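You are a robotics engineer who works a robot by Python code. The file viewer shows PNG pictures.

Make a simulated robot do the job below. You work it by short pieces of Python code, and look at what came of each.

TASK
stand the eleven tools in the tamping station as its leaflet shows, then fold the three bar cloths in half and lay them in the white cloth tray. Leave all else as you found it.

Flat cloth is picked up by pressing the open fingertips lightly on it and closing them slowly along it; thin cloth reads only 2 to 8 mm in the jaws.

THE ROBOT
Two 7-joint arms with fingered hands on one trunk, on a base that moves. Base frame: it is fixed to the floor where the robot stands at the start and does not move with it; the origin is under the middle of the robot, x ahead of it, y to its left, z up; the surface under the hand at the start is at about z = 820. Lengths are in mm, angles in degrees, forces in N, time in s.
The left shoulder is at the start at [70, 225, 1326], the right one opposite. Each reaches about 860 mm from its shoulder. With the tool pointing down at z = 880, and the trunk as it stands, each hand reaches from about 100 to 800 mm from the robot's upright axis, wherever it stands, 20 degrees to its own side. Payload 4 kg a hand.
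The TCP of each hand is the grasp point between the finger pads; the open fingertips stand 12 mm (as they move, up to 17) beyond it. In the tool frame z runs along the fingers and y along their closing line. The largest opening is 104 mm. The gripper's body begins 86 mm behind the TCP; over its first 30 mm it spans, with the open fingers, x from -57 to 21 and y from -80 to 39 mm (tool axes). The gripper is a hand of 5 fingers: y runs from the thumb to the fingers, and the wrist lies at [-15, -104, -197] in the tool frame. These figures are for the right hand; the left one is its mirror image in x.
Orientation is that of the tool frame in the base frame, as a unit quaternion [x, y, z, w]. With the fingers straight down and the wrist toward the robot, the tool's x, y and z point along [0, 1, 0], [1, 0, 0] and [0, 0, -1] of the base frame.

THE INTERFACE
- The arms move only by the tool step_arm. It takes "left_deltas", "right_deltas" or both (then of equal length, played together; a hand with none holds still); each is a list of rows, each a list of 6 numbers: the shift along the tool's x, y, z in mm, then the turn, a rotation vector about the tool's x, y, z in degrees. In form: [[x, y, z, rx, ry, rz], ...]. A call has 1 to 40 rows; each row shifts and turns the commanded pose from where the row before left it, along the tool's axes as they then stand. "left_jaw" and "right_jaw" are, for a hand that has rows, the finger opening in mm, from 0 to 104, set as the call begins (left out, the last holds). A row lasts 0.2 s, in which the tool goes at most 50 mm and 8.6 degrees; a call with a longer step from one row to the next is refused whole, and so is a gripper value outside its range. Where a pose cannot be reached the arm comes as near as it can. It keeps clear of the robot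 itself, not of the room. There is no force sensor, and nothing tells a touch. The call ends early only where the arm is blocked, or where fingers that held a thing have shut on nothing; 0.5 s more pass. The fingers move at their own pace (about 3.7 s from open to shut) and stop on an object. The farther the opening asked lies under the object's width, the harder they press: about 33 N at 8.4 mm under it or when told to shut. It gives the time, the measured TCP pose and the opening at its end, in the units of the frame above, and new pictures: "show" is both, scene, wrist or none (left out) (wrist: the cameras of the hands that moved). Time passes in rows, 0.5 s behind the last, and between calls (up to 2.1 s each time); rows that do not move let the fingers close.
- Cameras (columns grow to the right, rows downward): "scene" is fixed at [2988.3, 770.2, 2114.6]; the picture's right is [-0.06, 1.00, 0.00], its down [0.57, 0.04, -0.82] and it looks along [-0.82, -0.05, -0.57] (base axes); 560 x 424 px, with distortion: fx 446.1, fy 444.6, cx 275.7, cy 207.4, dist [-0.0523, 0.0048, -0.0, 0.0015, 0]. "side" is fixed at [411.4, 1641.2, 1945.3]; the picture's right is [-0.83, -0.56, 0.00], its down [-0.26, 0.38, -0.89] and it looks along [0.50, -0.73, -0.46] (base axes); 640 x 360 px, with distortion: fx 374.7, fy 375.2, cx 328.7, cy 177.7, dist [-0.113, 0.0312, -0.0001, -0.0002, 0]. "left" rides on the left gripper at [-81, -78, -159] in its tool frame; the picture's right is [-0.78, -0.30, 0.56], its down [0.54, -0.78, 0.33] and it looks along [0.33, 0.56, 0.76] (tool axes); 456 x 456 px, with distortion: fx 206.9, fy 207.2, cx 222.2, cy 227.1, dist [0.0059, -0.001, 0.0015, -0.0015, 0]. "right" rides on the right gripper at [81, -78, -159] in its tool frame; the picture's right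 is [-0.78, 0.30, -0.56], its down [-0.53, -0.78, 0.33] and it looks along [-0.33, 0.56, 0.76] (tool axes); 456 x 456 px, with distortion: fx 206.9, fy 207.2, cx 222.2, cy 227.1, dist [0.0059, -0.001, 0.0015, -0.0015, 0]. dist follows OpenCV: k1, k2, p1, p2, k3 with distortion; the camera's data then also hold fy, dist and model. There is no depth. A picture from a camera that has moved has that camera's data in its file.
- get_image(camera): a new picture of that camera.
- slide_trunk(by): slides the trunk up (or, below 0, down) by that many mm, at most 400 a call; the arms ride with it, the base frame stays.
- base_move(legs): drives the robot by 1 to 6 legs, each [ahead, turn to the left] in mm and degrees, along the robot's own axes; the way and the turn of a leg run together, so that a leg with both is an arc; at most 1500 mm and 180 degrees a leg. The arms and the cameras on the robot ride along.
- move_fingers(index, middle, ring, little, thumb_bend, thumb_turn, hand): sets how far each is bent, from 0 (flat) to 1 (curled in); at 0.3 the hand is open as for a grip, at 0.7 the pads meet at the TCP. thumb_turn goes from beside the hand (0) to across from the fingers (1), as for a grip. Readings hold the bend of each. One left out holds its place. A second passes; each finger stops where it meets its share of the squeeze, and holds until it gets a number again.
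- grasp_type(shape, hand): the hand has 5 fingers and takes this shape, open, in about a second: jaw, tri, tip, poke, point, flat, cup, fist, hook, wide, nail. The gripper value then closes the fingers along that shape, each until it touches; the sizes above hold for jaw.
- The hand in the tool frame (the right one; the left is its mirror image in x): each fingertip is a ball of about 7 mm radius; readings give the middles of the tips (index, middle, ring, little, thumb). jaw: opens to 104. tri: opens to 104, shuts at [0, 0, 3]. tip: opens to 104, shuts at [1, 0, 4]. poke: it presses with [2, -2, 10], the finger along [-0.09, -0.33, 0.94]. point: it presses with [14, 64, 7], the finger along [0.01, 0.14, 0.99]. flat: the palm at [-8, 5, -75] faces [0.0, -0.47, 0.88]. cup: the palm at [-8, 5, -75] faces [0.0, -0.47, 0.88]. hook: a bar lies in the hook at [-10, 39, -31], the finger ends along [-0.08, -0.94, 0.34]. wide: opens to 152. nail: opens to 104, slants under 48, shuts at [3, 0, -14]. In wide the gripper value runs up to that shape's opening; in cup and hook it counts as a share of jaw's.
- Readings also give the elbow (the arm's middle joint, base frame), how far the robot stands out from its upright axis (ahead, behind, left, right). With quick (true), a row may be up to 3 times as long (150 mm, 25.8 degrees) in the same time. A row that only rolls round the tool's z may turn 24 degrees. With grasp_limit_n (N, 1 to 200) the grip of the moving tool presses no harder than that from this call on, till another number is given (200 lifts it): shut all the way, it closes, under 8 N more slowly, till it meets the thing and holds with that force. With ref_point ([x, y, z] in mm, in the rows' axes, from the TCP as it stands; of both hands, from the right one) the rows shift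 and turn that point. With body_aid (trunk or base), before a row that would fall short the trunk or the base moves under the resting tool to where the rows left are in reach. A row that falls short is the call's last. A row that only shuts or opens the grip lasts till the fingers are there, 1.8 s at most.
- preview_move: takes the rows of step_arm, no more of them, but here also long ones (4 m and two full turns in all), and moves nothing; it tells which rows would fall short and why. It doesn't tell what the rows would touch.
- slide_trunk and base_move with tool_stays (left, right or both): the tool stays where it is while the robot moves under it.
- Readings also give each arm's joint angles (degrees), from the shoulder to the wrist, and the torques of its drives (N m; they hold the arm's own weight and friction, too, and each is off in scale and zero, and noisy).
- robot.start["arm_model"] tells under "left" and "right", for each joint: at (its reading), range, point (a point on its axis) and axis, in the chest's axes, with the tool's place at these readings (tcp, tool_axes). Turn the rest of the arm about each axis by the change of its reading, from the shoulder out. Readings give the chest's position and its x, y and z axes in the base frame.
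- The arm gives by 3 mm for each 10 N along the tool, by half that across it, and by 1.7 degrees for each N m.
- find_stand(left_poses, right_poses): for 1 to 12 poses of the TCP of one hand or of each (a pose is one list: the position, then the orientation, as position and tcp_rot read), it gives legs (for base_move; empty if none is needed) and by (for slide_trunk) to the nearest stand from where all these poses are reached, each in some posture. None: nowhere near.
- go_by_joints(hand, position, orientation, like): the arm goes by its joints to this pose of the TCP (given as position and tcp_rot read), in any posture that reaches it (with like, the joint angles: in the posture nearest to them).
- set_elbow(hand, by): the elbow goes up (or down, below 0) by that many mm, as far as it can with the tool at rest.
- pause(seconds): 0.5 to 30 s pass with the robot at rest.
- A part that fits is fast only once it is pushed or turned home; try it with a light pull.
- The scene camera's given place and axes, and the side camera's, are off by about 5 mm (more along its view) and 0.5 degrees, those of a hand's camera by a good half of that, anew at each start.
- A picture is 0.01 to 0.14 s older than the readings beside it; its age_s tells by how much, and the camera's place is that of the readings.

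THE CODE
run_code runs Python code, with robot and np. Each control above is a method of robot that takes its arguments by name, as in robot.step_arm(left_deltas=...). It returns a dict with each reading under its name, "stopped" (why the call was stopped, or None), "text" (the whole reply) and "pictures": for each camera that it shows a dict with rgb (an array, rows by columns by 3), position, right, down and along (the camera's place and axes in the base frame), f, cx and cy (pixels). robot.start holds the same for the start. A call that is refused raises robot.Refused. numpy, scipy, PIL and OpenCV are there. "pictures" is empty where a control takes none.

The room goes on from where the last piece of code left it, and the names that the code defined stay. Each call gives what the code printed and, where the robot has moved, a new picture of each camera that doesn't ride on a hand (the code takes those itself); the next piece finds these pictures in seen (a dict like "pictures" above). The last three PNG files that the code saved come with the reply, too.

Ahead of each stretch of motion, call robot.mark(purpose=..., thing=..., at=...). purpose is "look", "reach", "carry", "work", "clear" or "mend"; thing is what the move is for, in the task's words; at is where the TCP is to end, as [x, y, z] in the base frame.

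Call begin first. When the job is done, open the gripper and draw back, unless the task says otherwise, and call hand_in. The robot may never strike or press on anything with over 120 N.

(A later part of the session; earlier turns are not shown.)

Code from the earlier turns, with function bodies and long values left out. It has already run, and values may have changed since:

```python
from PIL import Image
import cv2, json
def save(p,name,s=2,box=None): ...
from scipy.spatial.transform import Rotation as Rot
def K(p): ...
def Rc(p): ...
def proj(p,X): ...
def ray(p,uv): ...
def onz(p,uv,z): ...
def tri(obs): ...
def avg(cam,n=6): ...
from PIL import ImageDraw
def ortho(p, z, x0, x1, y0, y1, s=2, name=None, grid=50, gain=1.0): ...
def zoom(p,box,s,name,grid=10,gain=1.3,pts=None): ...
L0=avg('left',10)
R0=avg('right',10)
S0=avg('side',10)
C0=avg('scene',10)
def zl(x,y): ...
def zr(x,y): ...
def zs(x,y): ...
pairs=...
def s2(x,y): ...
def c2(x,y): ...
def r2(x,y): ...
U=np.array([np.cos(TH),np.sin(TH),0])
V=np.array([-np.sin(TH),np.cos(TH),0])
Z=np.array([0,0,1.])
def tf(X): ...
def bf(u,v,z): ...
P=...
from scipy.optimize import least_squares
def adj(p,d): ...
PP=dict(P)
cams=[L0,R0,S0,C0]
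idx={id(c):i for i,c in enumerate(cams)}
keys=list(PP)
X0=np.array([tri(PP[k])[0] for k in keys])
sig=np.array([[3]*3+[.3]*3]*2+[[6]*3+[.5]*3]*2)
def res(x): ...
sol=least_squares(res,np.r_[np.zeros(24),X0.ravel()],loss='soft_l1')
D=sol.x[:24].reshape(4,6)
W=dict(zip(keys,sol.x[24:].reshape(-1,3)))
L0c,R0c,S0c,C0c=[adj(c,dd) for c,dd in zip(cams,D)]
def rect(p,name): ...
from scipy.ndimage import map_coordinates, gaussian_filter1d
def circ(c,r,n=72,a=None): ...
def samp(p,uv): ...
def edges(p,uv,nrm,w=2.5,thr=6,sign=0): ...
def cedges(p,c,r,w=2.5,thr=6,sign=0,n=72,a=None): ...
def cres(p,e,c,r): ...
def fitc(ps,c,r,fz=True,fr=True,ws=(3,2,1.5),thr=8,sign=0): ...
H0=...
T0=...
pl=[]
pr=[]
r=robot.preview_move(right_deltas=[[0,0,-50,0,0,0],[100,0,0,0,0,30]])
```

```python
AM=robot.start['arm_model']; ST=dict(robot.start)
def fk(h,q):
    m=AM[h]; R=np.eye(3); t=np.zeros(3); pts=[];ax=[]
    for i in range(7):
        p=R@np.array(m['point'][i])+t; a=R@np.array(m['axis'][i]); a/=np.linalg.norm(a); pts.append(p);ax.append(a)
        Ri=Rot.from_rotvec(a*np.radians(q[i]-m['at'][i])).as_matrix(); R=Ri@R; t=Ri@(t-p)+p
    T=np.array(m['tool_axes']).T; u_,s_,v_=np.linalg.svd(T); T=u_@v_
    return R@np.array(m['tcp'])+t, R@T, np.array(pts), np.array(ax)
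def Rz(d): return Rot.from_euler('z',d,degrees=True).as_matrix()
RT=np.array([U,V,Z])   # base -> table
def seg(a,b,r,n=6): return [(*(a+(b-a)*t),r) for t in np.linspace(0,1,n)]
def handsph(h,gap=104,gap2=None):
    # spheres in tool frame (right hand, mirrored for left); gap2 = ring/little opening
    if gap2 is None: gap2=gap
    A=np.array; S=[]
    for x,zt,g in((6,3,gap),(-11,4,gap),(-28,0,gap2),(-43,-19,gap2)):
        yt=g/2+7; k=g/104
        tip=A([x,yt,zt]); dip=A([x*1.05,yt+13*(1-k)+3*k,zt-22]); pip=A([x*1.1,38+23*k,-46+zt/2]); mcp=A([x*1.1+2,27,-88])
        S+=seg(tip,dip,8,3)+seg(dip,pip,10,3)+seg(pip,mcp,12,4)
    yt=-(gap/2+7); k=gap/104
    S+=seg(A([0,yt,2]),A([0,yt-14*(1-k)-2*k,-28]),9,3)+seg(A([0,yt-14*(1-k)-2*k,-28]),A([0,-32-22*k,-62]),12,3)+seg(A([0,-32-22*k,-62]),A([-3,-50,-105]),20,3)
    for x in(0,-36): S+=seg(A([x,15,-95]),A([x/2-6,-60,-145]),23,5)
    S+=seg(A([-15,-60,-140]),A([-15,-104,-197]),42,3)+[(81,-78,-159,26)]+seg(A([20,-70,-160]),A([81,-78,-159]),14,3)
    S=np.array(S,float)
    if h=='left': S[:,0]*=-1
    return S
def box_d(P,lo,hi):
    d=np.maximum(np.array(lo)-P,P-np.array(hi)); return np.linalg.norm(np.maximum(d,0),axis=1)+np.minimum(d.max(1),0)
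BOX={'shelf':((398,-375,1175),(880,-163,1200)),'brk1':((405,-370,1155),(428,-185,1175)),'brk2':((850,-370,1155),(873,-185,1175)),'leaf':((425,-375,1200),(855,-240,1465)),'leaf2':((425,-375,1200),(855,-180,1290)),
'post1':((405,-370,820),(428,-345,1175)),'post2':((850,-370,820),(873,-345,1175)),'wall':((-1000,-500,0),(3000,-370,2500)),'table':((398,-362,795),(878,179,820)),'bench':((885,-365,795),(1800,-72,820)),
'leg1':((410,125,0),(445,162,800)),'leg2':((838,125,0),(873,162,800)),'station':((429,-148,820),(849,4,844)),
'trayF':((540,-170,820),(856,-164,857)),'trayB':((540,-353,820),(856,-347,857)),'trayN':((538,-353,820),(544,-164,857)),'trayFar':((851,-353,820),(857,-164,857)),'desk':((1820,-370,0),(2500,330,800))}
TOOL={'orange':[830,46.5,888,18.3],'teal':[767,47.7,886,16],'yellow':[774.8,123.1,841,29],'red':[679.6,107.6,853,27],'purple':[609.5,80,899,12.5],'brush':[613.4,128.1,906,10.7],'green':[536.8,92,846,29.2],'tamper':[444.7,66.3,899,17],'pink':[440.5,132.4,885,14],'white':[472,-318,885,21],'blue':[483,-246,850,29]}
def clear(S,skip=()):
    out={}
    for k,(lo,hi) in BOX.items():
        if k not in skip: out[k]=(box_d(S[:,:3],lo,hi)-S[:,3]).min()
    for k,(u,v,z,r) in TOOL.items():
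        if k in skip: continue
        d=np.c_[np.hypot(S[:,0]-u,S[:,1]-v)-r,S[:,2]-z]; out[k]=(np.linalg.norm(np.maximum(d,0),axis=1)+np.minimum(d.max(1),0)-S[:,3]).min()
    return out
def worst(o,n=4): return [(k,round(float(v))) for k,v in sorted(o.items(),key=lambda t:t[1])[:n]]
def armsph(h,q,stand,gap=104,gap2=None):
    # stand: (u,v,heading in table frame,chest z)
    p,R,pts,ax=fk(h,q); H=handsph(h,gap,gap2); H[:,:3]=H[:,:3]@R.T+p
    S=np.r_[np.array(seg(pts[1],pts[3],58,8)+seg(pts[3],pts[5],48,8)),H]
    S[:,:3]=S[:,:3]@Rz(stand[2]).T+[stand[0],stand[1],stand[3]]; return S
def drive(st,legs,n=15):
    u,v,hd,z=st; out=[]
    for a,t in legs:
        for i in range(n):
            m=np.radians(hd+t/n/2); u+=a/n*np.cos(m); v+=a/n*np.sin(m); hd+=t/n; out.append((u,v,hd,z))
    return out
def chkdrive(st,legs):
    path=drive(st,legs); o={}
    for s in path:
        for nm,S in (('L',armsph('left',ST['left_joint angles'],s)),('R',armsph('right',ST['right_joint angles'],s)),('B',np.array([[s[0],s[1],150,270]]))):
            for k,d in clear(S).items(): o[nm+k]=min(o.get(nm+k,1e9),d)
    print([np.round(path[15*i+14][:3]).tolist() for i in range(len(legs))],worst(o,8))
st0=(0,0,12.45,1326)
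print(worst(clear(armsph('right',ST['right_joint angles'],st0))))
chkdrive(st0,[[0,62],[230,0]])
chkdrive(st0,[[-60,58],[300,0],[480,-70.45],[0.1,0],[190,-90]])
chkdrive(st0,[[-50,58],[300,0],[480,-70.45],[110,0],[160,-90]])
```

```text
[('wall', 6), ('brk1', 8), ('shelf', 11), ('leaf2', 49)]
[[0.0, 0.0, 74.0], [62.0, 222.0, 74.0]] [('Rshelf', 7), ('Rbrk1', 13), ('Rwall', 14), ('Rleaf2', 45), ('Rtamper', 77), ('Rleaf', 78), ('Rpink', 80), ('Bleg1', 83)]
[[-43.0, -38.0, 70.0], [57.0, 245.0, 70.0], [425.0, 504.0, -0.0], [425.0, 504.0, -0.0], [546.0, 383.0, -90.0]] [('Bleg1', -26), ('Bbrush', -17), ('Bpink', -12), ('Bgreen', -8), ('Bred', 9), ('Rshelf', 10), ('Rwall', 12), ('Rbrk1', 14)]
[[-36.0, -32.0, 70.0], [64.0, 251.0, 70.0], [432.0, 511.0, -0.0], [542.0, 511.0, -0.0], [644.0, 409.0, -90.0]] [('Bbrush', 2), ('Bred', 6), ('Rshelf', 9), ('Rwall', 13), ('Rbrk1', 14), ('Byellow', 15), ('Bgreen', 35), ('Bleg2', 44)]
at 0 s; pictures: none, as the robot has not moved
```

```python
def chkdrive(st,legs,n=8):
    path=drive(st,legs); o={}
    for s in path[2:]:
        for nm,S in (('L',armsph('left',ST['left_joint angles'],s)),('R',armsph('right',ST['right_joint angles'],s))):
            for k,d in clear(S).items(): o[nm+k]=min(o.get(nm+k,1e9),d)
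        for k,d in clear(np.array([[s[0],s[1],150,270]])).items():
            if k in('leg1','leg2','wall'): o['B'+k]=min(o.get('B'+k,1e9),d)
    print([np.round(path[15*i+14][:3]).tolist() for i in range(len(legs))],worst(o,n))
chkdrive(st0,[[-110,42],[330,14],[540,-68.45],[20,0],[190,-90]])
chkdrive(st0,[[-110,42],[345,14],[560,-68.45],[205,-90]])
def quat(R): return Rot.from_matrix(R).as_quat()
def ori(yaw,tilt=0,tdir=-90):
    # table frame; tool y at yaw; fingers leaning by tilt toward direction tdir
    y=np.array([np.cos(np.radians(yaw)),np.sin(np.radians(yaw)),0]); z=-Z; R=np.c_[np.cross(y,z),y,z]
    d=np.array([np.cos(np.radians(tdir)),np.sin(np.radians(tdir)),0])
    return Rot.from_rotvec(np.cross(z,d)*np.radians(tilt)).as_matrix()@R
def ik(h,pT,RTab,stand,q0,w=0.02,it=60):
    Rs=Rz(stand[2]); p=Rs.T@(np.array(pT,float)-[stand[0],stand[1],stand[3]]); R=Rs.T@RTab
    rg=np.array(AM[h]['range']); q=np.array(q0,float)
    for i in range(it):
        pp,RR,pts,ax=fk(h,q); e=np.r_[p-pp,200*Rot.from_matrix(R@RR.T).as_rotvec()]
        if np.abs(e).max()<.05: break
        J=np.r_[np.cross(ax,pp-pts).T,200*ax.T]
        dq=J.T@np.linalg.solve(J@J.T+100*np.eye(6),e); dq*=min(1,.25/np.abs(dq).max())
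        q=np.clip(q+np.degrees(dq),rg[:,0],rg[:,1])
    return q,np.linalg.norm(e)
qR=[20,35,-20,100,20,-70,20]; qL=[20,35,-20,100,20,-70,20]
for zc in(1326,1230):
  sd=(640,405,-90,zc); print(zc)
  for nm,h,p,R,g in [('white','right',(472,-318,868),ori(-180,25),60),('white','right',(472,-318,868),ori(-195,25,-105),60),('white','right',(472,-318,868),ori(-160,25,-70),60),('blue','right',(483,-246,842),ori(-90),75),('blue','right',(483,-246,842),ori(-150),75),
    ('pink','right',(440,132,865),ori(-90),50),('pinkup','right',(440,132,950),ori(-130),50),('tamper','right',(445,66,890),ori(-90),50),('wplace','right',(802,-114,880),ori(-180,25),50),('brushpl','right',(477,-114,890),ori(-90),40),
    ('orange','left',(830,46,875),ori(-90),55),('yellow','left',(775,123,836),ori(-90),75),('yellow','left',(775,123,836),ori(-30),75),('brush','left',(613,128,880),ori(-60),40),('brushpl','left',(477,-114,890),ori(-90),40)]:
    q,e=ik(h,p,R,sd,qR); print(nm,h,q.round(),round(e,1),worst(clear(armsph(h,q,sd,g),skip=(nm[:6].replace('up',''),)),3))
```

```text
[[-90.0, -59.0, 54.0], [68.0, 230.0, 68.0], [488.0, 516.0, -0.0], [508.0, 516.0, -0.0], [629.0, 395.0, -90.0]] [('Rwall', 18), ('Rshelf', 25), ('Bleg1', 27), ('Rbrk1', 37), ('Bwall', 41), ('Bleg2', 43), ('Lshelf', 51), ('Rleaf2', 62)]
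[[-90.0, -59.0, 54.0], [75.0, 243.0, 68.0], [511.0, 540.0, -0.0], [641.0, 409.0, -90.0]] [('Rwall', 18), ('Rshelf', 25), ('Rbrk1', 37), ('Bwall', 41), ('Bleg1', 46), ('Bleg2', 46), ('Lshelf', 61), ('Rleaf2', 62)]
1326
white right [ 61. -14. -10.   3. -47. -63. 137.] 4.0 [('post1', 16), ('blue', 23), ('trayN', 23)]
white right [ 63. -15.  -6.   2. -47. -73. 147.] 32.7 [('blue', 20), ('wall', 31), ('shelf', 34)]
white right [ 41.  -8. -12.  42. -38. -62. 105.] 0.0 [('post1', 4), ('trayN', 23), ('wall', 25)]
blue right [ 32.  11. -30.  66.   8. -56.  27.] 0.0 [('white', -11), ('table', 10), ('post1', 33)]
blue right [ 41.  -7. -21.  43. -28. -79.  86.] 0.0 [('trayN', 5), ('table', 10), ('white', 18)]
pink right [-36.  33. -22. 135. -14. -60.  45.] 0.0 [('tamper', -6), ('table', 33), ('leg1', 54)]
pinkup right [ -23.   21.  -34.  144.  -34. -105.   67.] 13.1 [('tamper', 39), ('table', 107), ('green', 109)]
tamper right [-20.  33. -24. 133.  -4. -70.  41.] 0.0 [('pink', 12), ('station', 44), ('table', 58)]
wplace right [  47.  -23.  -68.   21.   -4. -100.  162.] 215.0 [('station', -15), ('trayF', -6), ('table', 6)]
brushpl right [ 13.  22. -29. 105.   6. -73.  34.] 0.0 [('station', 34), ('table', 58), ('trayN', 59)]
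orange left [-17.  31. -25. 128.  -4. -69.  40.] 0.0 [('station', 20), ('yellow', 43), ('table', 43)]
yellow left [-28.  25. -34. 127. -23. -64.  47.] 0.0 [('teal', -7), ('orange', -6), ('table', 4)]
yellow left [-22.   3. -37. 117. -48. -98.  89.] 0.0 [('table', 4), ('orange', 15), ('red', 29)]
brush left [ -13.   -4.  -60.  110.  -51. -101.   75.] 0.0 [('purple', -1), ('red', 19), ('table', 48)]
brushpl left [ 29. -20. -50.  65. -20. -76.  55.] 0.0 [('station', 34), ('trayN', 44), ('trayF', 45)]
1230
white right [ 50. -12. -11.  43. -42. -84. 116.] 0.0 [('post1', 13), ('wall', 20), ('trayN', 21)]
white right [ 68. -16.  -6.   7. -44. -82. 139.] 1.3 [('wall', 1), ('blue', 12), ('trayN', 23)]
white right [ 41.  -6. -14.  61. -32. -77.  94.] 0.0 [('post1', 4), ('trayN', 23), ('wall', 25)]
blue right [ 35.  14. -29.  80.  12. -72.  27.] 0.0 [('white', -11), ('table', 10), ('post1', 33)]
blue right [ 41.  -5. -23.  62. -25. -95.  77.] 0.0 [('trayN', 5), ('table', 10), ('white', 18)]
pink right [-32.  39. -20. 144.  -7. -79.  44.] 69.3 [('table', -19), ('leg1', 7), ('tamper', 8)]
pinkup right [ -19.   -1.  -31.  144.  -51. -115.   33.] 88.4 [('tamper', 5), ('table', 46), ('leg1', 67)]
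tamper right [-11.  36. -22. 144.   5. -90.  41.] 26.5 [('pink', 9), ('station', 27), ('table', 37)]
wplace right [  55.  -23.  -74.   38.    9. -114.  160.] 139.0 [('station', -10), ('trayF', -8), ('table', 14)]
brushpl right [ 20.  23. -27. 115.  12. -90.  33.] 0.0 [('station', 34), ('table', 58), ('trayN', 59)]
orange left [ -8.  34. -23. 143.   5. -88.  40.] 0.0 [('station', 20), ('yellow', 43), ('table', 43)]
yellow left [-22.  28. -38. 144. -19. -83.  45.] 0.0 [('teal', -7), ('orange', -6), ('table', 4)]
yellow left [ -17.    2.  -42.  131.  -52. -115.   77.] 0.1 [('table', 4), ('orange', 15), ('red', 28)]
brush left [  -9.  -10.  -64.  122.  -56. -115.   63.] 0.1 [('purple', -1), ('red', 19), ('table', 48)]
brushpl left [ 35. -20. -50.  76. -14. -91.  52.] 0.0 [('station', 34), ('trayN', 44), ('trayF', 45)]
at 0 s; pictures: none, as the robot has not moved
```

```python
def selfclear(h,q,gap=60):
    S=armsph(h,q,(0,0,0,0),gap)[6:]
    return min((box_d(S[:,:3],(-110,-150,-240),(105,150,60))-S[:,3]).min(),(box_d(S[:,:3],(-120,-60,-1200),(60,60,0))-S[:,3]).min())
def margin(h,q):
    rg=np.array(AM[h]['range']); m=np.minimum(q-rg[:,0],rg[:,1]-q); m[3]=min(rg[3,1]-q[3],(q[3]-10)/1.5); return m.min()
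SEEDS=[[20,35,-20,100,20,-70,20],[60,35,-70,100,30,-80,70],[10,10,0,100,0,-70,0],[80,10,-85,70,30,-70,90]]
def best(h,p,R,sd):
    b=(-99,None)
    for s in SEEDS:
        q,e=ik(h,p,R,sd,s,it=30)
        if e<1:
            m=min(margin(h,q),selfclear(h,q)+10)
            if m>b[0]: b=(m,q)
    return b
JOB=[('brushP','right',(613,128,885),[-45,-30]),('brushPup','right',(613,128,960),[-45,-30]),('brushPL','left',(613,128,885),[-135,-45]),('brushS','right',(477,-114,895),[-90,-70]),('brushSL','left',(477,-114,895),[-90,-120]),
('pinkP','right',(440,132,865),[-45,-135]),('pinkup','right',(440,132,950),[-45,-90,-135]),('pinkS','right',(604,-114,875),[-90,-70]),
('tealP','left',(767,48,875),[-90,-110]),('tealS','left',(668,-114,885),[-90,-110]),('whiteS','right',(802,-114,880),[-60,-90,-120]),
('yelP','left',(775,123,836),[-90,-130]),('yelS','left',(639,-41,850),[-30,-150,-180]),('redS','left',(720,-41,855),[-30,-150,-180]),('blueS','right',(477,-41,850),[-150,-30,0]),('greenS','right',(558,-41,850),[-150,-30,0]),
('tampP','right',(445,66,890),[-90,-60]),('tampS','right',(801,-41,897),[-60,-30])]
for sd in[(640,410,-90,1326),(625,425,-78,1326),(640,440,-80,1300)]:
    print(sd); s=''
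    for nm,h,p,ys in JOB: s+=nm+':'+','.join(str(round(best(h,p,ori(y),sd)[0])) for y in ys)+'  '
    print(s)
    print('whiteP',[round(best('right',(472,-318,868),ori(y,25,y+90),sd)[0]) for y in(-160,-180)],'blueP',[round(best('right',(483,-246,842),ori(y),sd)[0]) for y in(-90,-120)], 'whiteS tilted',[round(best('right',(802,-114,880),ori(y,25,y+90),sd)[0]) for y in(-60,-90,-120)])
```

```text
(640, 410, -90, 1326)
brushP:14,16  brushPup:3,5  brushPL:19,-14  brushS:39,41  brushSL:13,21  pinkP:14,11  pinkup:0,-99,-99  pinkS:46,49  tealP:18,18  tealS:44,48  whiteS:20,12,-99  yelP:17,18  yelS:6,48,45  redS:6,44,50  blueS:17,44,52  greenS:7,44,50  tampP:11,14  tampS:24,28  
whiteP [20, -99] blueP [36, 33] whiteS tilted [28, 26, 16]
(625, 425, -78, 1326)
brushP:11,12  brushPup:-99,1  brushPL:25,-18  brushS:34,35  brushSL:-99,6  pinkP:11,11  pinkup:-99,-99,-99  pinkS:43,43  tealP:26,27  tealS:32,36  whiteS:33,24,13  yelP:23,25  yelS:12,39,34  redS:12,47,43  blueS:14,39,49  greenS:11,39,49  tampP:8,11  tampS:35,40  
whiteP [29, 16] blueP [42, 39] whiteS tilted [41, 38, 27]
(640, 440, -80, 1300)
brushP:8,10  brushPup:-99,-99  brushPL:24,-18  brushS:34,36  brushSL:-99,6  pinkP:9,7  pinkup:-99,-99,-99  pinkS:44,43  tealP:24,24  tealS:31,36  whiteS:33,25,14  yelP:20,22  yelS:10,39,34  redS:10,51,44  blueS:11,39,50  greenS:8,39,49  tampP:6,10  tampS:35,41  
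whiteP [28, 13] blueP [41, 38] whiteS tilted [42, 39, 28]
at 0 s; pictures: none, as the robot has not moved
```

```python
def upd(r):
    for k,v in r.items():
        if k not in('pictures','text'): ST[k]=v
    if r.get('stopped'): print('STOPPED:',r['stopped'])
    return r
def stand():
    c=np.array(ST['chest position']); a=np.array(ST['chest axes'][0]); t=RT@c
    return (t[0],t[1],np.degrees(np.arctan2(a@V,a@U)),c[2])
def pose(h):
    return RT@np.array(ST[h+'_position']), RT@Rot.from_quat(ST[h+'_tcp_rot']).as_matrix()
def mark(purpose,thing,pT): robot.mark(purpose=purpose,thing=thing,at=[float(x) for x in (RT.T@np.array(pT,float)).round(1)])
mark('reach','tools at the tamping station',(452,28,995))
r=upd(robot.base_move(legs=[[-110,42],[345,14],[560,-68.45]])); print(r['text']); print(np.round(stand(),1))
```

```text
time: 7.6
left_position: [1088.6, 359.5, 1064.8]
left_tcp_rot: [0.787, 0.617, -0.001, -0.001]
left_finger_gap: 103.6
left_shape: jaw
left_bend: [0.3, 0.3, 0.3, 0.3, 0.3, 0.97]
left_fingertips: [[-6.4, 58.1, 2.4], [11.4, 58.2, 4.5], [28.4, 59.9, -0.4], [42.1, 57.0, -18.9], [-0.6, -59.3, 2.0]]
left_joint angles: [64.1, 33.4, -75.8, 126.2, 34.7, -98.3, 81.4]
left_joint torques: [12.77, 1.89, 6.29, 0.89, -0.77, 0.12, -0.07]
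left_elbow: [1035.0, 701.0, 1205.0]
right_position: [933.2, 87.7, 995.1]
right_tcp_rot: [0.787, 0.616, 0.0, 0.0]
right_finger_gap: 103.6
right_shape: jaw
right_bend: [0.3, 0.3, 0.3, 0.3, 0.3, 0.97]
right_fingertips: [[5.9, 58.0, 2.8], [-11.6, 58.8, 3.6], [-28.5, 58.5, 0.3], [-42.7, 57.0, -19.2], [0.1, -58.9, 2.3]]
right_joint angles: [-10.6, 16.9, -2.2, 142.8, 9.6, -93.7, 14.8]
right_joint torques: [3.56, 2.59, 1.8, 5.9, -0.12, 0.71, 0.04]
right_elbow: [576.0, 82.0, 1011.0]
trunk travel left (down, up): [-821.0, 119.0]
robot x, y, heading: [624.9, 403.6, -13.8]
stands out: [540.0, 270.0, 460.0, 380.0]
chest position: [622.6, 400.5, 1325.7]
chest axes: [[0.9709, -0.2393, -0.0007], [0.2393, 0.9709, 0.0002], [0.0007, -0.0003, 1.0]]
cut short: leg 3
[ 521.6  525.3   -1.4 1325.7]
at 8 s; pictures: scene, side
```

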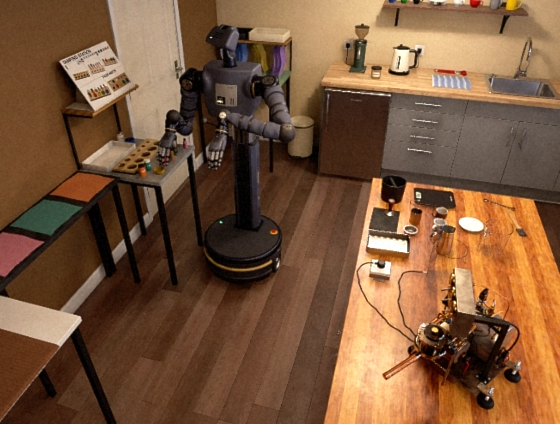

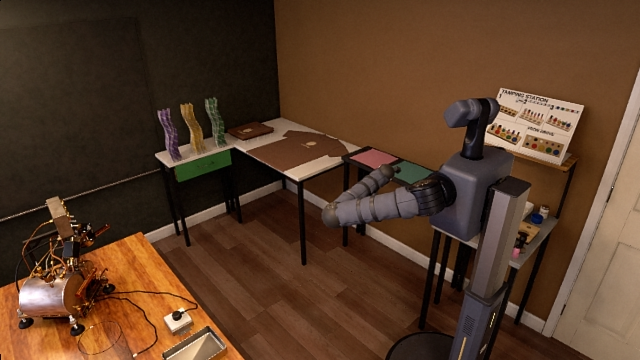

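```python
PICS=[]
def shot(h,n=5,tag=''):
    p=avg(h,n); p['hand']=h; p['tcp']=np.array(ST[h+'_position']); p['R']=Rot.from_quat(ST[h+'_tcp_rot']).as_matrix(); p['tag']=tag; p['t']=ST['time']; PICS.append(p); return p
for p,h in((L0,'left'),(R0,'right')):
    p['hand']=h;p['tcp']=np.array(robot.start[h+'_position']);p['R']=Rot.from_quat(robot.start[h+'_tcp_rot']).as_matrix();p['tag']='start';p['t']=0
R1=shot('right',8,'pass');L1=shot('left',8,'pass')
save(R1,'r.png')
legs=[[172,-82.6]]
chkdrive(stand(),legs)
mark('reach','tools at the tamping station',(452,28,995))
r=upd(robot.base_move(legs=legs)); print(r['text'][-330:]); print(np.round(stand(),1))
R2=shot('right',8,'front');L2=shot('left',8,'front')
save(R2,'a.png');save(L2,'b.png')
```

```text
[[637.0, 418.0, -84.0]] [('Bleg1', 51), ('Bleg2', 56), ('Lshelf', 79), ('Rbrush', 84), ('Rpink', 85), ('Rpurple', 85), ('Rtamper', 85), ('Rorange', 96)]
 1.66, 5.68, -0.18, 0.78, 0.03]
right_elbow: [392.0, 276.0, 1012.0]
trunk travel left (down, up): [-821.0, 119.0]
robot x, y, heading: [715.7, 269.2, -97.2]
stands out: [540.0, 270.0, 460.0, 380.0]
chest position: [713.8, 267.7, 1325.7]
chest axes: [[-0.1239, -0.9923, -0.0003], [0.9923, -0.1239, 0.0002], [-0.0003, -0.0003, 1.0]]
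[ 639.3  415.3  -84.7 1325.7]
at 12 s; pictures: scene, side, r.png, a.png, b.png
```

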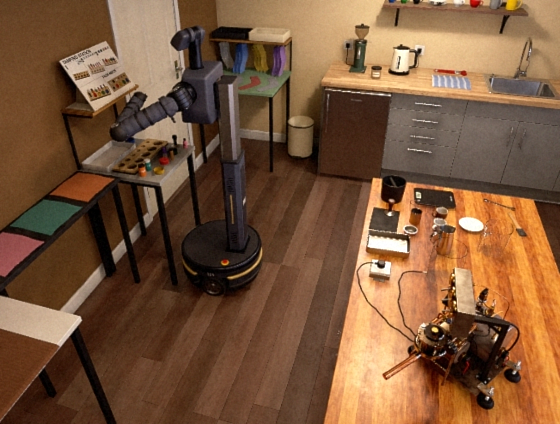

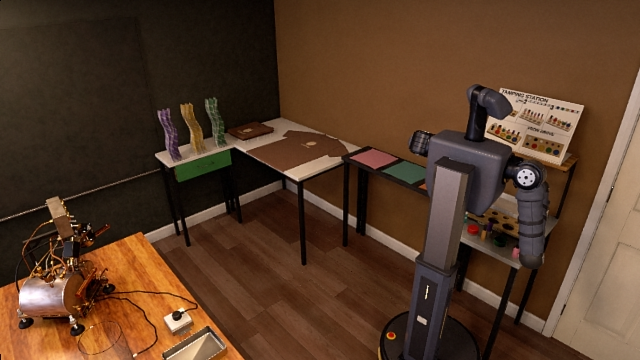

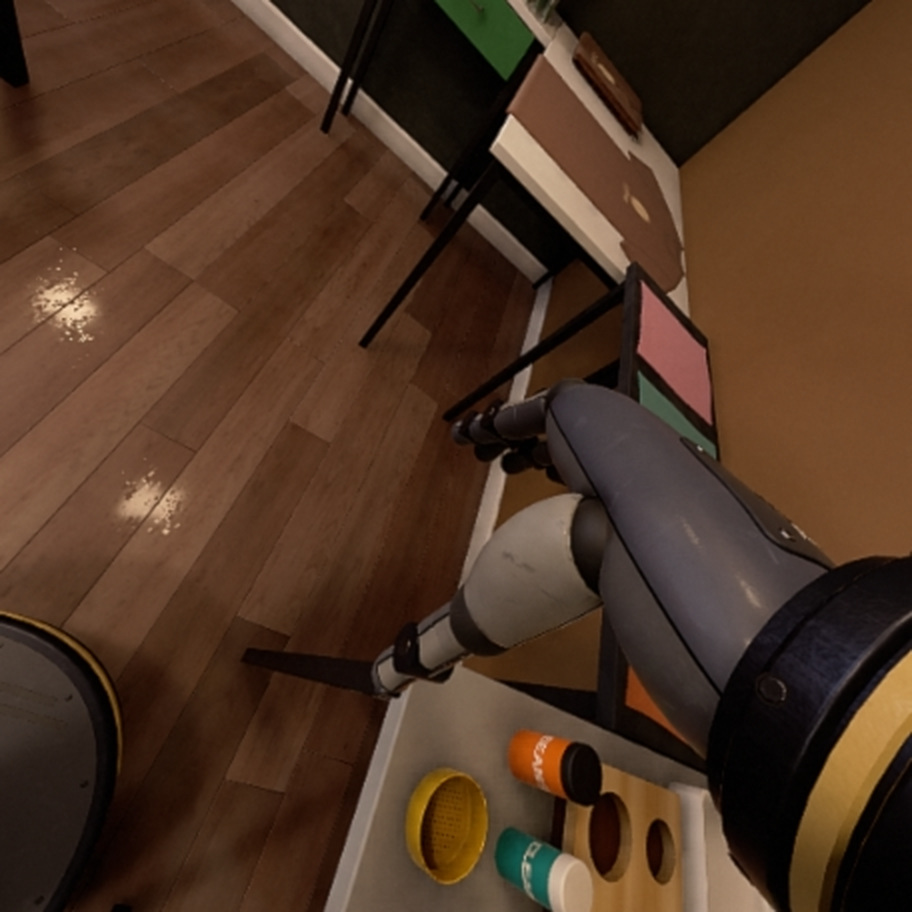

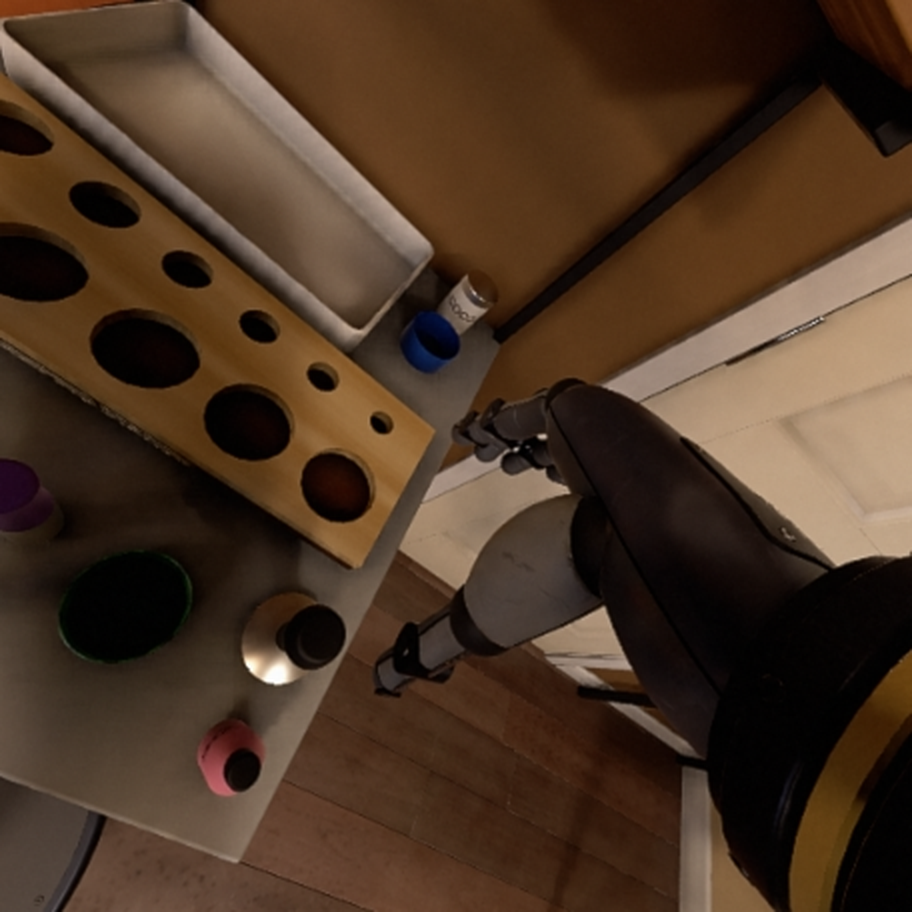

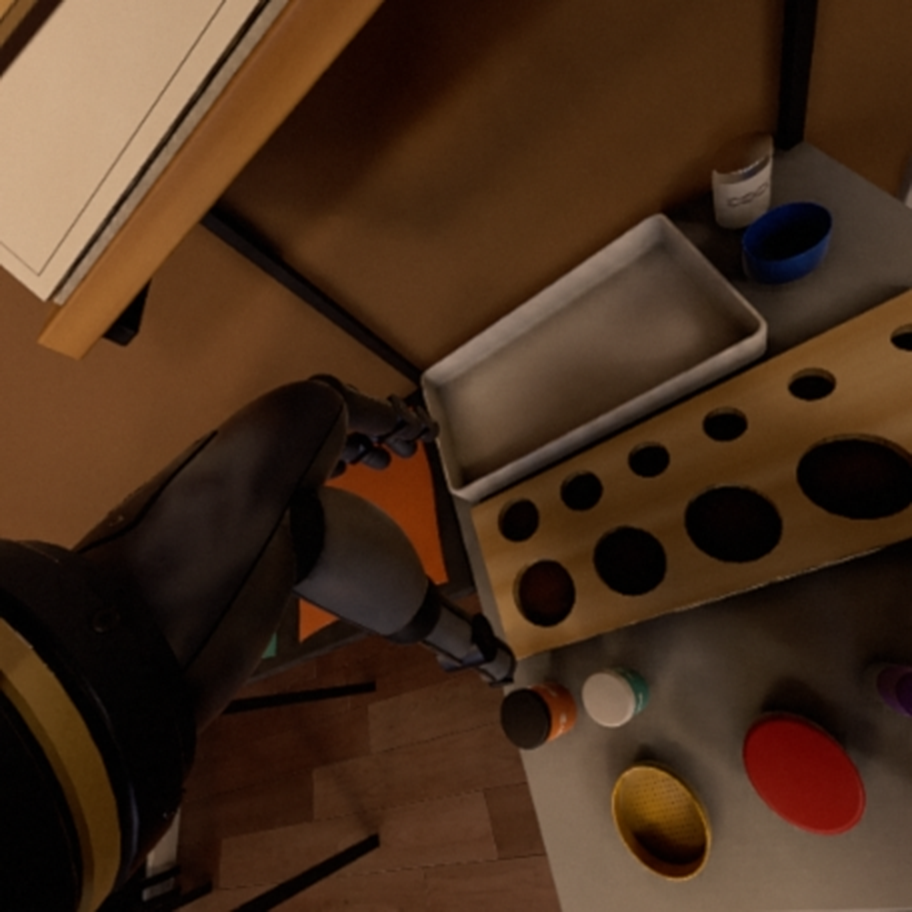

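```python
HE={'left':np.zeros(6),'right':np.zeros(6)}
def cam(p,he=None,d=None):
    he=HE[p['hand']] if he is None else he
    d=p.get('d',np.zeros(6)) if d is None else d
    R=p['R']; q=dict(p)
    Rr=R@Rot.from_rotvec(np.radians(he[3:])).as_matrix()@R.T; pos=p['position']+R@he[:3]
    Rd=Rot.from_rotvec(np.radians(d[3:])).as_matrix()
    q['position']=p['tcp']+Rd@(pos-p['tcp'])+d[:3]
    for k in('right','down','along'): q[k]=Rd@Rr@p[k]
    return q
def handmask(p,e,gap=None):
    # True where the pixel is free of the own hand
    g=p.get('gap',104); S=handsph(p['hand'],g,p.get('gap2',104)); S=S[:-4]
    X=S[:,:3]@p['R'].T+p['tcp']; d=ray(p,np.reshape(e,(-1,2))); w=X-p['position']; t=d@w.T
    dist=np.sqrt(np.maximum((w*w).sum(1)[None]-t*t,0))
    return ~((dist<S[:,3][None]+3)&(t>0)).any(1)
HOLE={k:[*v] for k,v in dict(tamper=(800.7,-41.2,29.6),red=(720,-41.3,28.7),yellow=(638.8,-41.5,30.8),green=(557.9,-41.6,30.8),blue=(477,-41.6,30.9),white=(801.9,-114.3,22.7),orange=(732.6,-114.2,19.7),teal=(668,-114.3,16.8),pink=(603.7,-114.3,15.3),purple=(541.2,-114.3,13.8),brush=(477.5,-114.3,11.5)).items()}
ZS=844.
CIR={'orange':[832,46.4,886.7,18.3],'teal':[768,47.9,885.4,16.2],'yellow':[774.8,123.1,839.6,28.7],'red':[679.6,107.6,852.9,26.8],'green':[536.8,92,845.6,29.1],'tamperb':[444.7,66.3,826,28.5],'blue':[483,-246,848,29]}
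def holepts(ps): 
    return [np.concatenate([proj(cam(p),circ(bf(u,v,ZS),r,24)) for u,v,r in HOLE.values()]+[proj(cam(p),circ(bf(u,v,z),r,24)) for u,v,z,r in CIR.values()]) for p in ps]
a,b=holepts([R2,L2])
zoom(R2,(0,40,260,410),3.3,'a.png',pts=a,gain=1.8,grid=20);zoom(L2,(200,60,456,450),3.3,'b.png',pts=b,gain=1.8,grid=20)
```

```text
at 12 s; pictures: a.png, b.png
```

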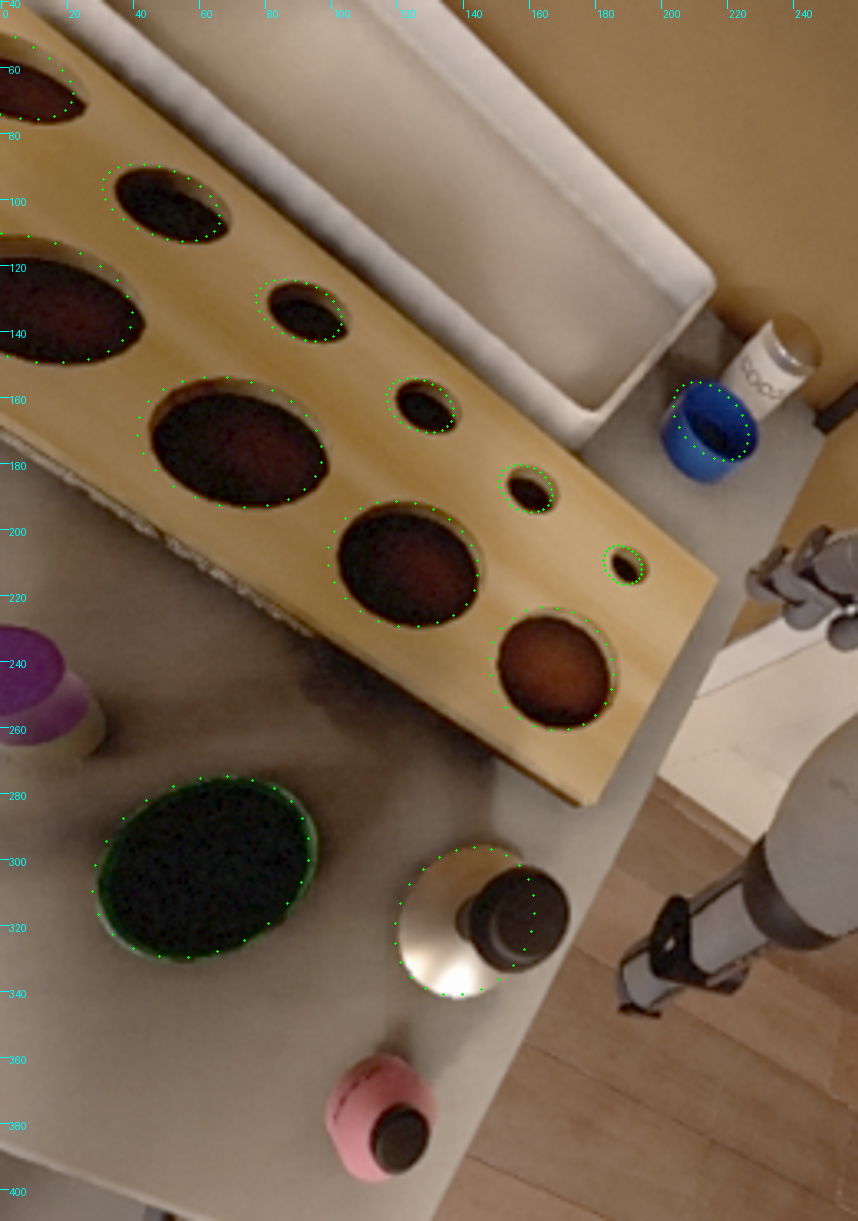

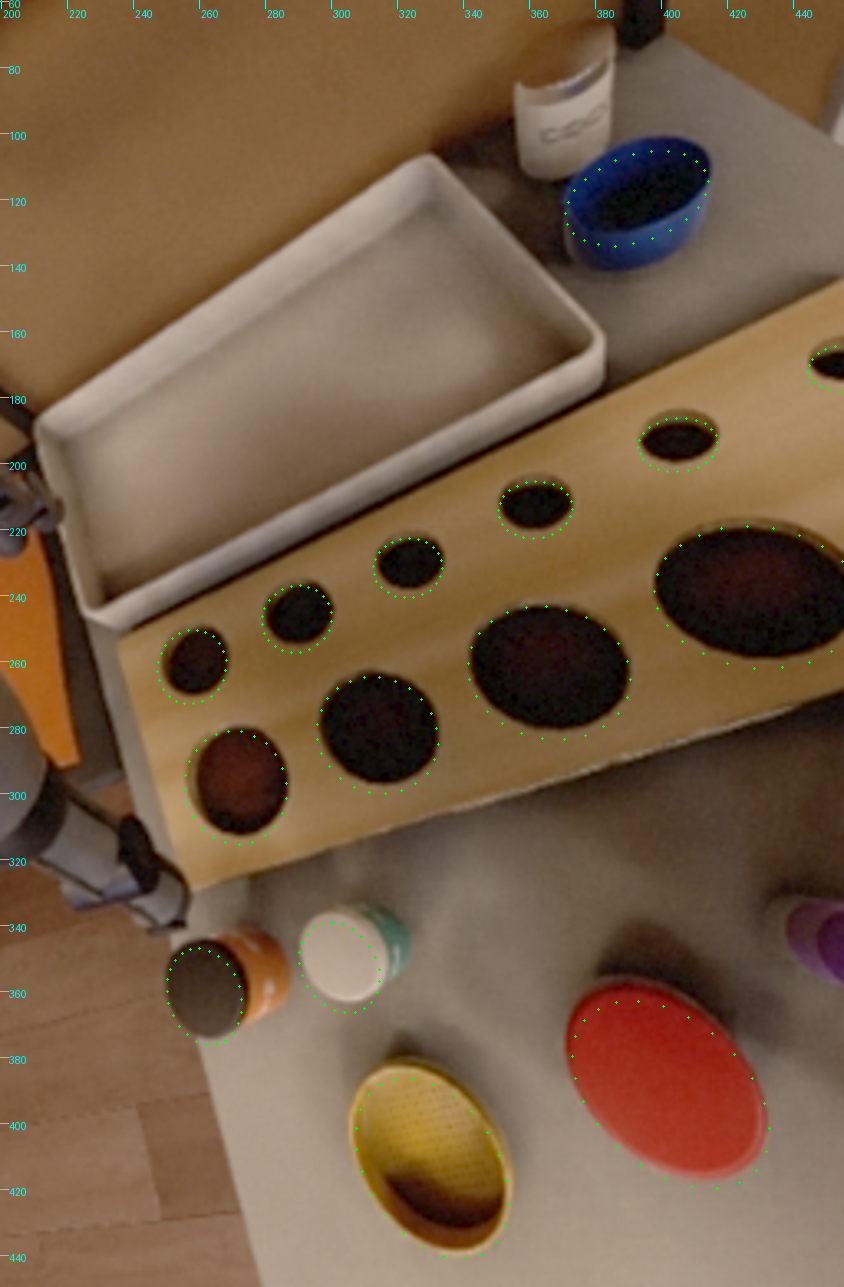

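```python
def cres2(p,e,c,r):
    X=onz(p,e,c[2]); d=X-c; rr=np.linalg.norm(d[:,:2],axis=1)+1e-9; n=d/rr[:,None]; Y=c+n*r
    P0=proj(p,Y); tg=proj(p,Y+.3*np.cross(Z,n))-P0; nr=np.c_[tg[:,1],-tg[:,0]]; nr/=np.linalg.norm(nr,axis=1)[:,None]+1e-12
    return ((e-P0)*nr).sum(1)
def feats(p):
    F={}
    for k,(u,v,r) in HOLE.items():
        if k not in p.get('filled',()): F['H'+k]=(bf(u,v,ZS),r,1)
    for k,(u,v,z,r) in CIR.items():
        if k.rstrip('b') not in p.get('gone',()): F['C'+k]=(bf(u,v,z),r,0)
    return F
def getobs(p,w,n=36,he=None):
    q=cam(p); O={}
    for k,(c,r,sg) in feats(p).items():
        uv=proj(q,c[None])[0]
        if uv.min()<-30 or uv.max()>490: continue
        e,m=cedges(q,c,r,w,6,sg,n=n)
        if len(e)>5:
            e=e[handmask(q,e)]
            if len(e)>8: O[k]=e
    return O
def align(p,ws=(6,4,2.5,1.5),only=None):
    for w in ws:
        O=getobs(p,w); F=feats(p)
        if only: O={k:e for k,e in O.items() if k[0]==only}
        def f(d): 
            q=cam(p,d=d); return np.concatenate([cres2(q,e,*F[k][:2]) for k,e in O.items()]+[d/[5,5,5,.6,.6,.6]*.5])
        s=least_squares(f,p.get('d',np.zeros(6)),loss='cauchy',f_scale=w/5); p['d']=s.x
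    return s.x.round(2),round(np.median(np.abs(s.fun)),2)
for p in(L0,R0,R1,L2,R2): print(align(p))
def BA(pics,w=1.5,verbose=True,sigp=(.4,.07)):
    global ZS
    hk=list(HOLE);ck=list(CIR); Os=[getobs(p,w) for p in pics]
    def unpack(x):
        he={'left':x[:6],'right':x[6:12]}; zs=x[12]; i=13
        H=x[i:i+3*len(hk)].reshape(-1,3); i+=3*len(hk); C=x[i:i+4*len(ck)].reshape(-1,4); i+=4*len(ck)
        return he,zs,H,C,x[i:].reshape(-1,6)
    x0=np.r_[HE['left'],HE['right'],ZS,np.ravel([HOLE[k] for k in hk]),np.ravel([CIR[k] for k in ck]),np.ravel([p.get('d',np.zeros(6)) for p in pics])]
    nb=13+3*len(hk)+4*len(ck)
    def rp(x,j):
        he,zs,H,C,Dd=unpack(x); p=pics[j]; q=cam(p,he[p['hand']],Dd[j]); out=[]
        for k,e in Os[j].items():
            if k[0]=='H': u,v,r=H[hk.index(k[1:])]; z=zs
            else: u,v,z,r=C[ck.index(k[1:])]
            out.append(cres2(q,e,bf(u,v,z),r))
        return np.concatenate(out) if out else np.zeros(0)
    x=x0.copy(); n=len(x)
    Pw=np.zeros(n); Pm=np.zeros(n); Pw[:12]=1/np.array([3,3,3,.3,.3,.3]*2); Pw[12:nb]=1/10; Pm[12:nb]=x0[12:nb]
    for j,p in enumerate(pics):
        s=[sigp[0]]*3+[sigp[1]]*3
        if p['tag'] in('start','pass'): s=[.8,.8,.5,.08,.08,.1]
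        Pw[nb+6*j:nb+6*j+6]=1/np.array(s)
    for it in range(5):
        A=np.diag(Pw**2); b=Pw**2*(x-Pm); med=[]
        for j,p in enumerate(pics):
            r0=rp(x,j)
            if not len(r0): med.append(0); continue
            cols=list(range(0,6) if p['hand']=='left' else range(6,12))+[12]+list(range(nb+6*j,nb+6*j+6))
            for k in Os[j]:
                cols+= list(13+3*hk.index(k[1:])+np.arange(3)) if k[0]=='H' else list(13+3*len(hk)+4*ck.index(k[1:])+np.arange(4))
            J=np.zeros((len(r0),len(cols)))
            for a,c in enumerate(cols):
                y=x.copy(); y[c]+=.01; J[:,a]=(rp(y,j)-r0)/.01
            wt=1/(1+(r0/.3)**2)/.5**2
            A[np.ix_(cols,cols)]+=J.T@(J*wt[:,None]); b[cols]+=J.T@(wt*r0); med.append(round(np.median(np.abs(r0)),2))
        x=x-np.linalg.solve(A,b)
    he,ZS,H,C,Dd=unpack(x); sd=np.sqrt(np.diag(np.linalg.inv(A)))
    for h in he: HE[h]=he[h].copy()
    for k,v in zip(hk,H): HOLE[k]=list(v)
    for k,v in zip(ck,C): CIR[k]=list(v)
    for p,d in zip(pics,Dd): p['d']=d.copy()
    if verbose:
        print('HE',{h:v.round(2).tolist() for h,v in HE.items()},'sd',sd[:13].round(2)); print('ZS',round(ZS,2),'med',med); print(Dd.round(2))
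        print({k:np.round(v,1).tolist() for k,v in HOLE.items()}); print({k:np.round(v,1).tolist() for k,v in CIR.items()})
c,r,E,m=fitc([cam(L2),cam(R2)],bf(479,-249,853),29,ws=(3,2,1.5),thr=4); print(tf(c),r,m); CIR['blue']=[*tf(c),r]
CAL=[L0,R0,R1,L2,R2]
BA(CAL,2,False);BA(CAL,1.3)
a,b=holepts([R2,L2])
zoom(R2,(0,40,260,410),3.3,'a.png',pts=a,gain=1.8,grid=20);zoom(L2,(200,60,456,450),3.3,'b.png',pts=b,gain=1.8,grid=20)
```

```text
(array([-2.6 ,  1.08, -3.01, -0.18, -0.13,  0.03]), np.float64(0.12))
(array([-0.18,  1.22,  0.25, -0.11,  0.18, -0.01]), np.float64(0.11))
(array([-0.33,  0.74, -8.03, -0.42,  0.01,  1.16]), np.float64(0.21))
(array([-0.8 ,  1.68,  1.58,  0.36, -0.94,  0.19]), np.float64(0.2))
(array([-0.28, -2.01, -1.88,  0.62, -0.88,  0.55]), np.float64(0.2))
[ 482.4 -247.1  847.8] 28.8990420051134 0.17458733657680392
HE {'left': [-1.36, -2.44, 0.36, 0.09, 0.13, -0.11], 'right': [0.57, 0.49, 0.06, 0.11, 0.04, -0.2]} sd [0.72 0.74 1.86 0.08 0.09 0.11 0.58 0.64 1.85 0.08 0.07 0.1  1.89]
ZS 847.53 med [np.float64(0.11), np.float64(0.1), np.float64(0.17), np.float64(0.1), np.float64(0.1)]
[[-0.04  0.28  0.13  0.03 -0.   -0.03]
 [-0.15 -0.21  0.36 -0.01  0.02 -0.05]
 [ 0.14 -0.21 -0.14  0.03 -0.04  0.03]
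 [-0.09  0.05 -0.09  0.01  0.01  0.02]
 [ 0.1  -0.01 -0.14  0.02  0.02  0.02]]
{'tamper': [796.0, -40.7, 29.5], 'red': [716.1, -40.9, 28.5], 'yellow': [636.1, -41.1, 30.6], 'green': [556.1, -41.4, 30.7], 'blue': [475.9, -41.7, 30.7], 'white': [796.2, -112.8, 22.5], 'orange': [728.4, -112.9, 19.6], 'teal': [664.4, -113.1, 16.7], 'pink': [601.3, -113.4, 15.3], 'purple': [539.3, -113.5, 13.7], 'brush': [476.3, -113.8, 11.3]}
{'orange': [829.2, 46.8, 888.5, 19.1], 'teal': [763.9, 47.6, 888.7, 16.1], 'yellow': [772.8, 122.7, 841.6, 29.2], 'red': [677.4, 107.4, 855.0, 26.9], 'green': [535.8, 92.0, 846.8, 29.0], 'tamperb': [443.7, 65.5, 826.5, 29.1], 'blue': [480.2, -246.7, 852.3, 29.1]}
at 12 s; pictures: a.png, b.png
```

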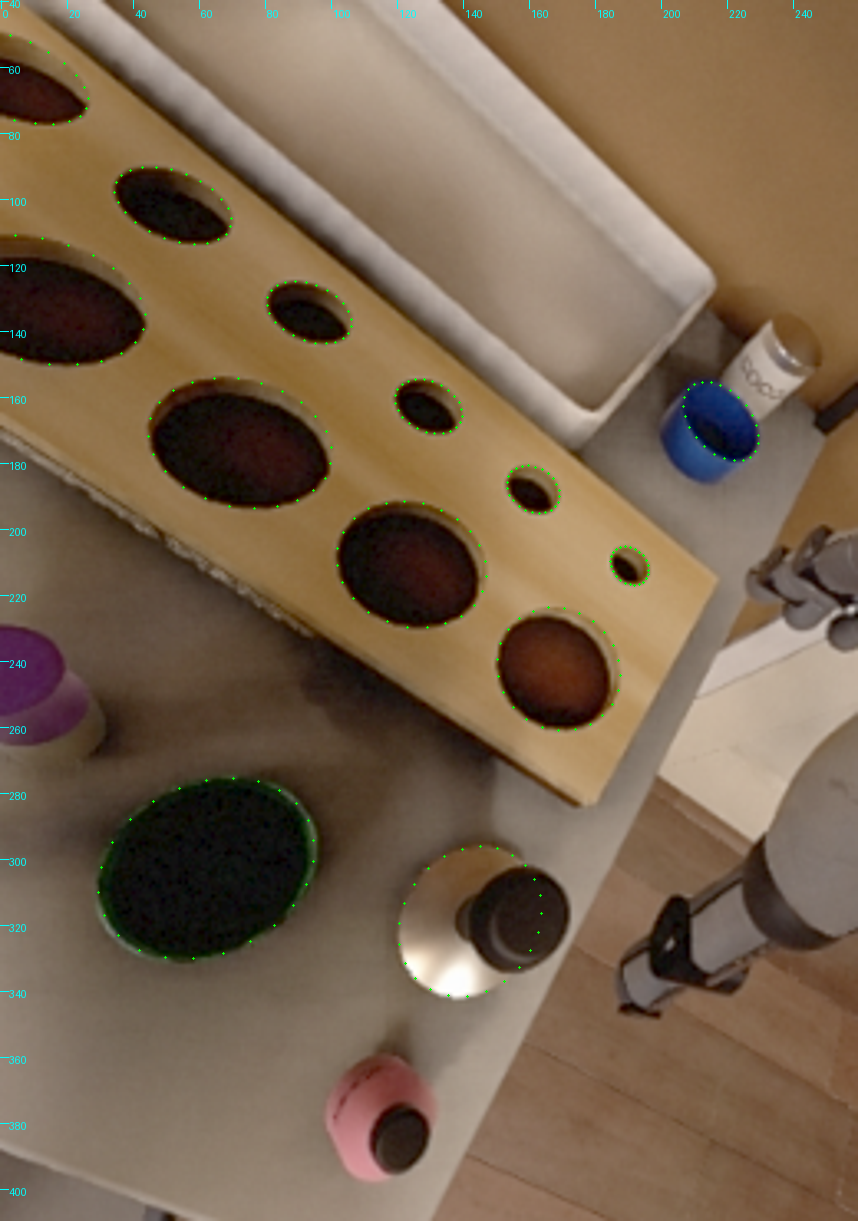

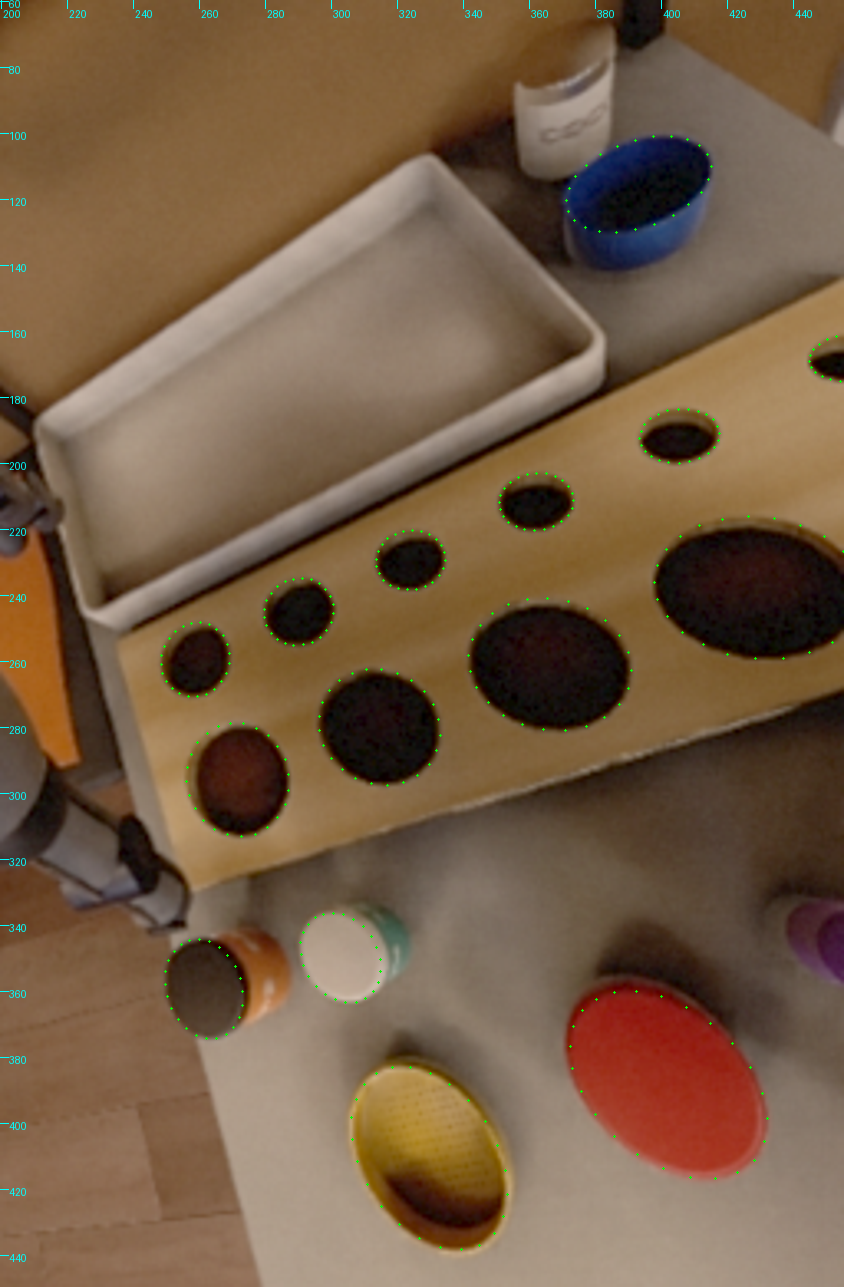

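```python
def sideview(p,u,v,z0=800,z1=925,hw=42,s=5,gain=1.7):
    q=cam(p); c=bf(u,v,0); d=c-q['position']; d[2]=0; d/=np.linalg.norm(d); rt=np.cross(d,Z)
    xs=np.arange(-hw,hw,1/s); zs=np.arange(z1,z0,-1/s)
    X=c+xs[None,:,None]*rt+zs[:,None,None]*Z; uv=proj(q,X).astype(np.float32)
    im=cv2.remap(q['rgb'],uv[...,0],uv[...,1],cv2.INTER_CUBIC); im=(255*(im/255.)**(1/gain)).astype(np.uint8)
    I=Image.fromarray(im); dr=ImageDraw.Draw(I,'RGBA')
    for z in range(z0,z1,10): dr.line([(0,(z1-z)*s),(I.width,(z1-z)*s)],fill=(0,255,255,50)); dr.text((0,(z1-z)*s),str(z),fill=(0,255,255,255))
    for x in range(-40,41,10): dr.line([((x+hw)*s,0),((x+hw)*s,I.height)],fill=(0,255,255,50 if x else 110))
    return np.array(I)
print(tri([(cam(L0),zl(240,1136)),(cam(R2),np.array([238,862])/2-.5)])); print(tf(tri([(cam(L0),zl(240,1136)),(cam(R2),np.array([238,862])/2-.5)])[0]))
print(tf(tri([(cam(L0),zl(38,420)),(cam(R0),zr(717,62)),(cam(R1),np.array([412,682])/2-.5)])[0]))
# hole floors
for k in('tamper','red','yellow','green'):
    u,v,r=HOLE[k]; best_=[]
    for p in (L0,R0):
        q=cam(p); sc=[]
        a0=np.arctan2((bf(u,v,0)-q['position'])@V,(bf(u,v,0)-q['position'])@U); a=a0+np.linspace(-.9,.9,25)
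        zs=np.arange(820,846,.5); I=np.array([samp(q,proj(q,circ(bf(u,v,z),r,a=a))).mean() for z in zs]); g=np.gradient(I); best_.append(zs[g[:-8].argmax()])
    print(k,best_)
for k,g in dict(brush=(612,127.5,908,10.7),purple=(607.5,79.5,900,11.5)).items():
    c,r,E,m=fitc([cam(L0),cam(R0)],bf(*g[:3]),g[3],ws=(2,1.5,1.2),thr=4); print(k,tf(c),r,m)
for k,g in dict(pink=(440,132,886,7),tamp=(443.7,65.7,900,13)).items():
    c,r,E,m=fitc([cam(L0),cam(R2)],bf(*g[:3]),g[3],ws=(2,1.5,1.2),thr=4); print(k,tf(c),r,m)
Image.fromarray(np.hstack([sideview(R0,612,127.5),sideview(R0,607.5,79.5),sideview(R0,443.7,65.7,770,925)[:625]])).save('a.png')
Image.fromarray(np.hstack([sideview(R1,829,46.8),sideview(R1,764,47.6),sideview(R1,772.8,122.7)])).save('b.png')
Image.fromarray(np.hstack([sideview(R0,440,132),sideview(R2,470,-320),sideview(L2,470,-320)])).save('c.png')
```

```text
(array([425.7,  87.1, 819. ]), [[-0.0, 0.0], [0.0, -0.0]])
[396.9 176.8 819. ]
[854.  176.1 828.9]
tamper [np.float64(835.5), np.float64(835.5)]
red [np.float64(835.5), np.float64(835.5)]
yellow [np.float64(835.5), np.float64(836.0)]
green [np.float64(835.5), np.float64(836.0)]
brush [611.7 127.4 907.7] 10.822903707871424 0.10149220974328396
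purple [607.3  79.7 899.9] 11.56904856302193 0.17894532410160086
pink [439.7 132.8 882.5] 8.055545479972563 0.16242925226424265
tamp [444.   65.6 901.1] 14.139143568932113 0.1315840427215783
at 12 s; pictures: a.png, b.png, c.png
```

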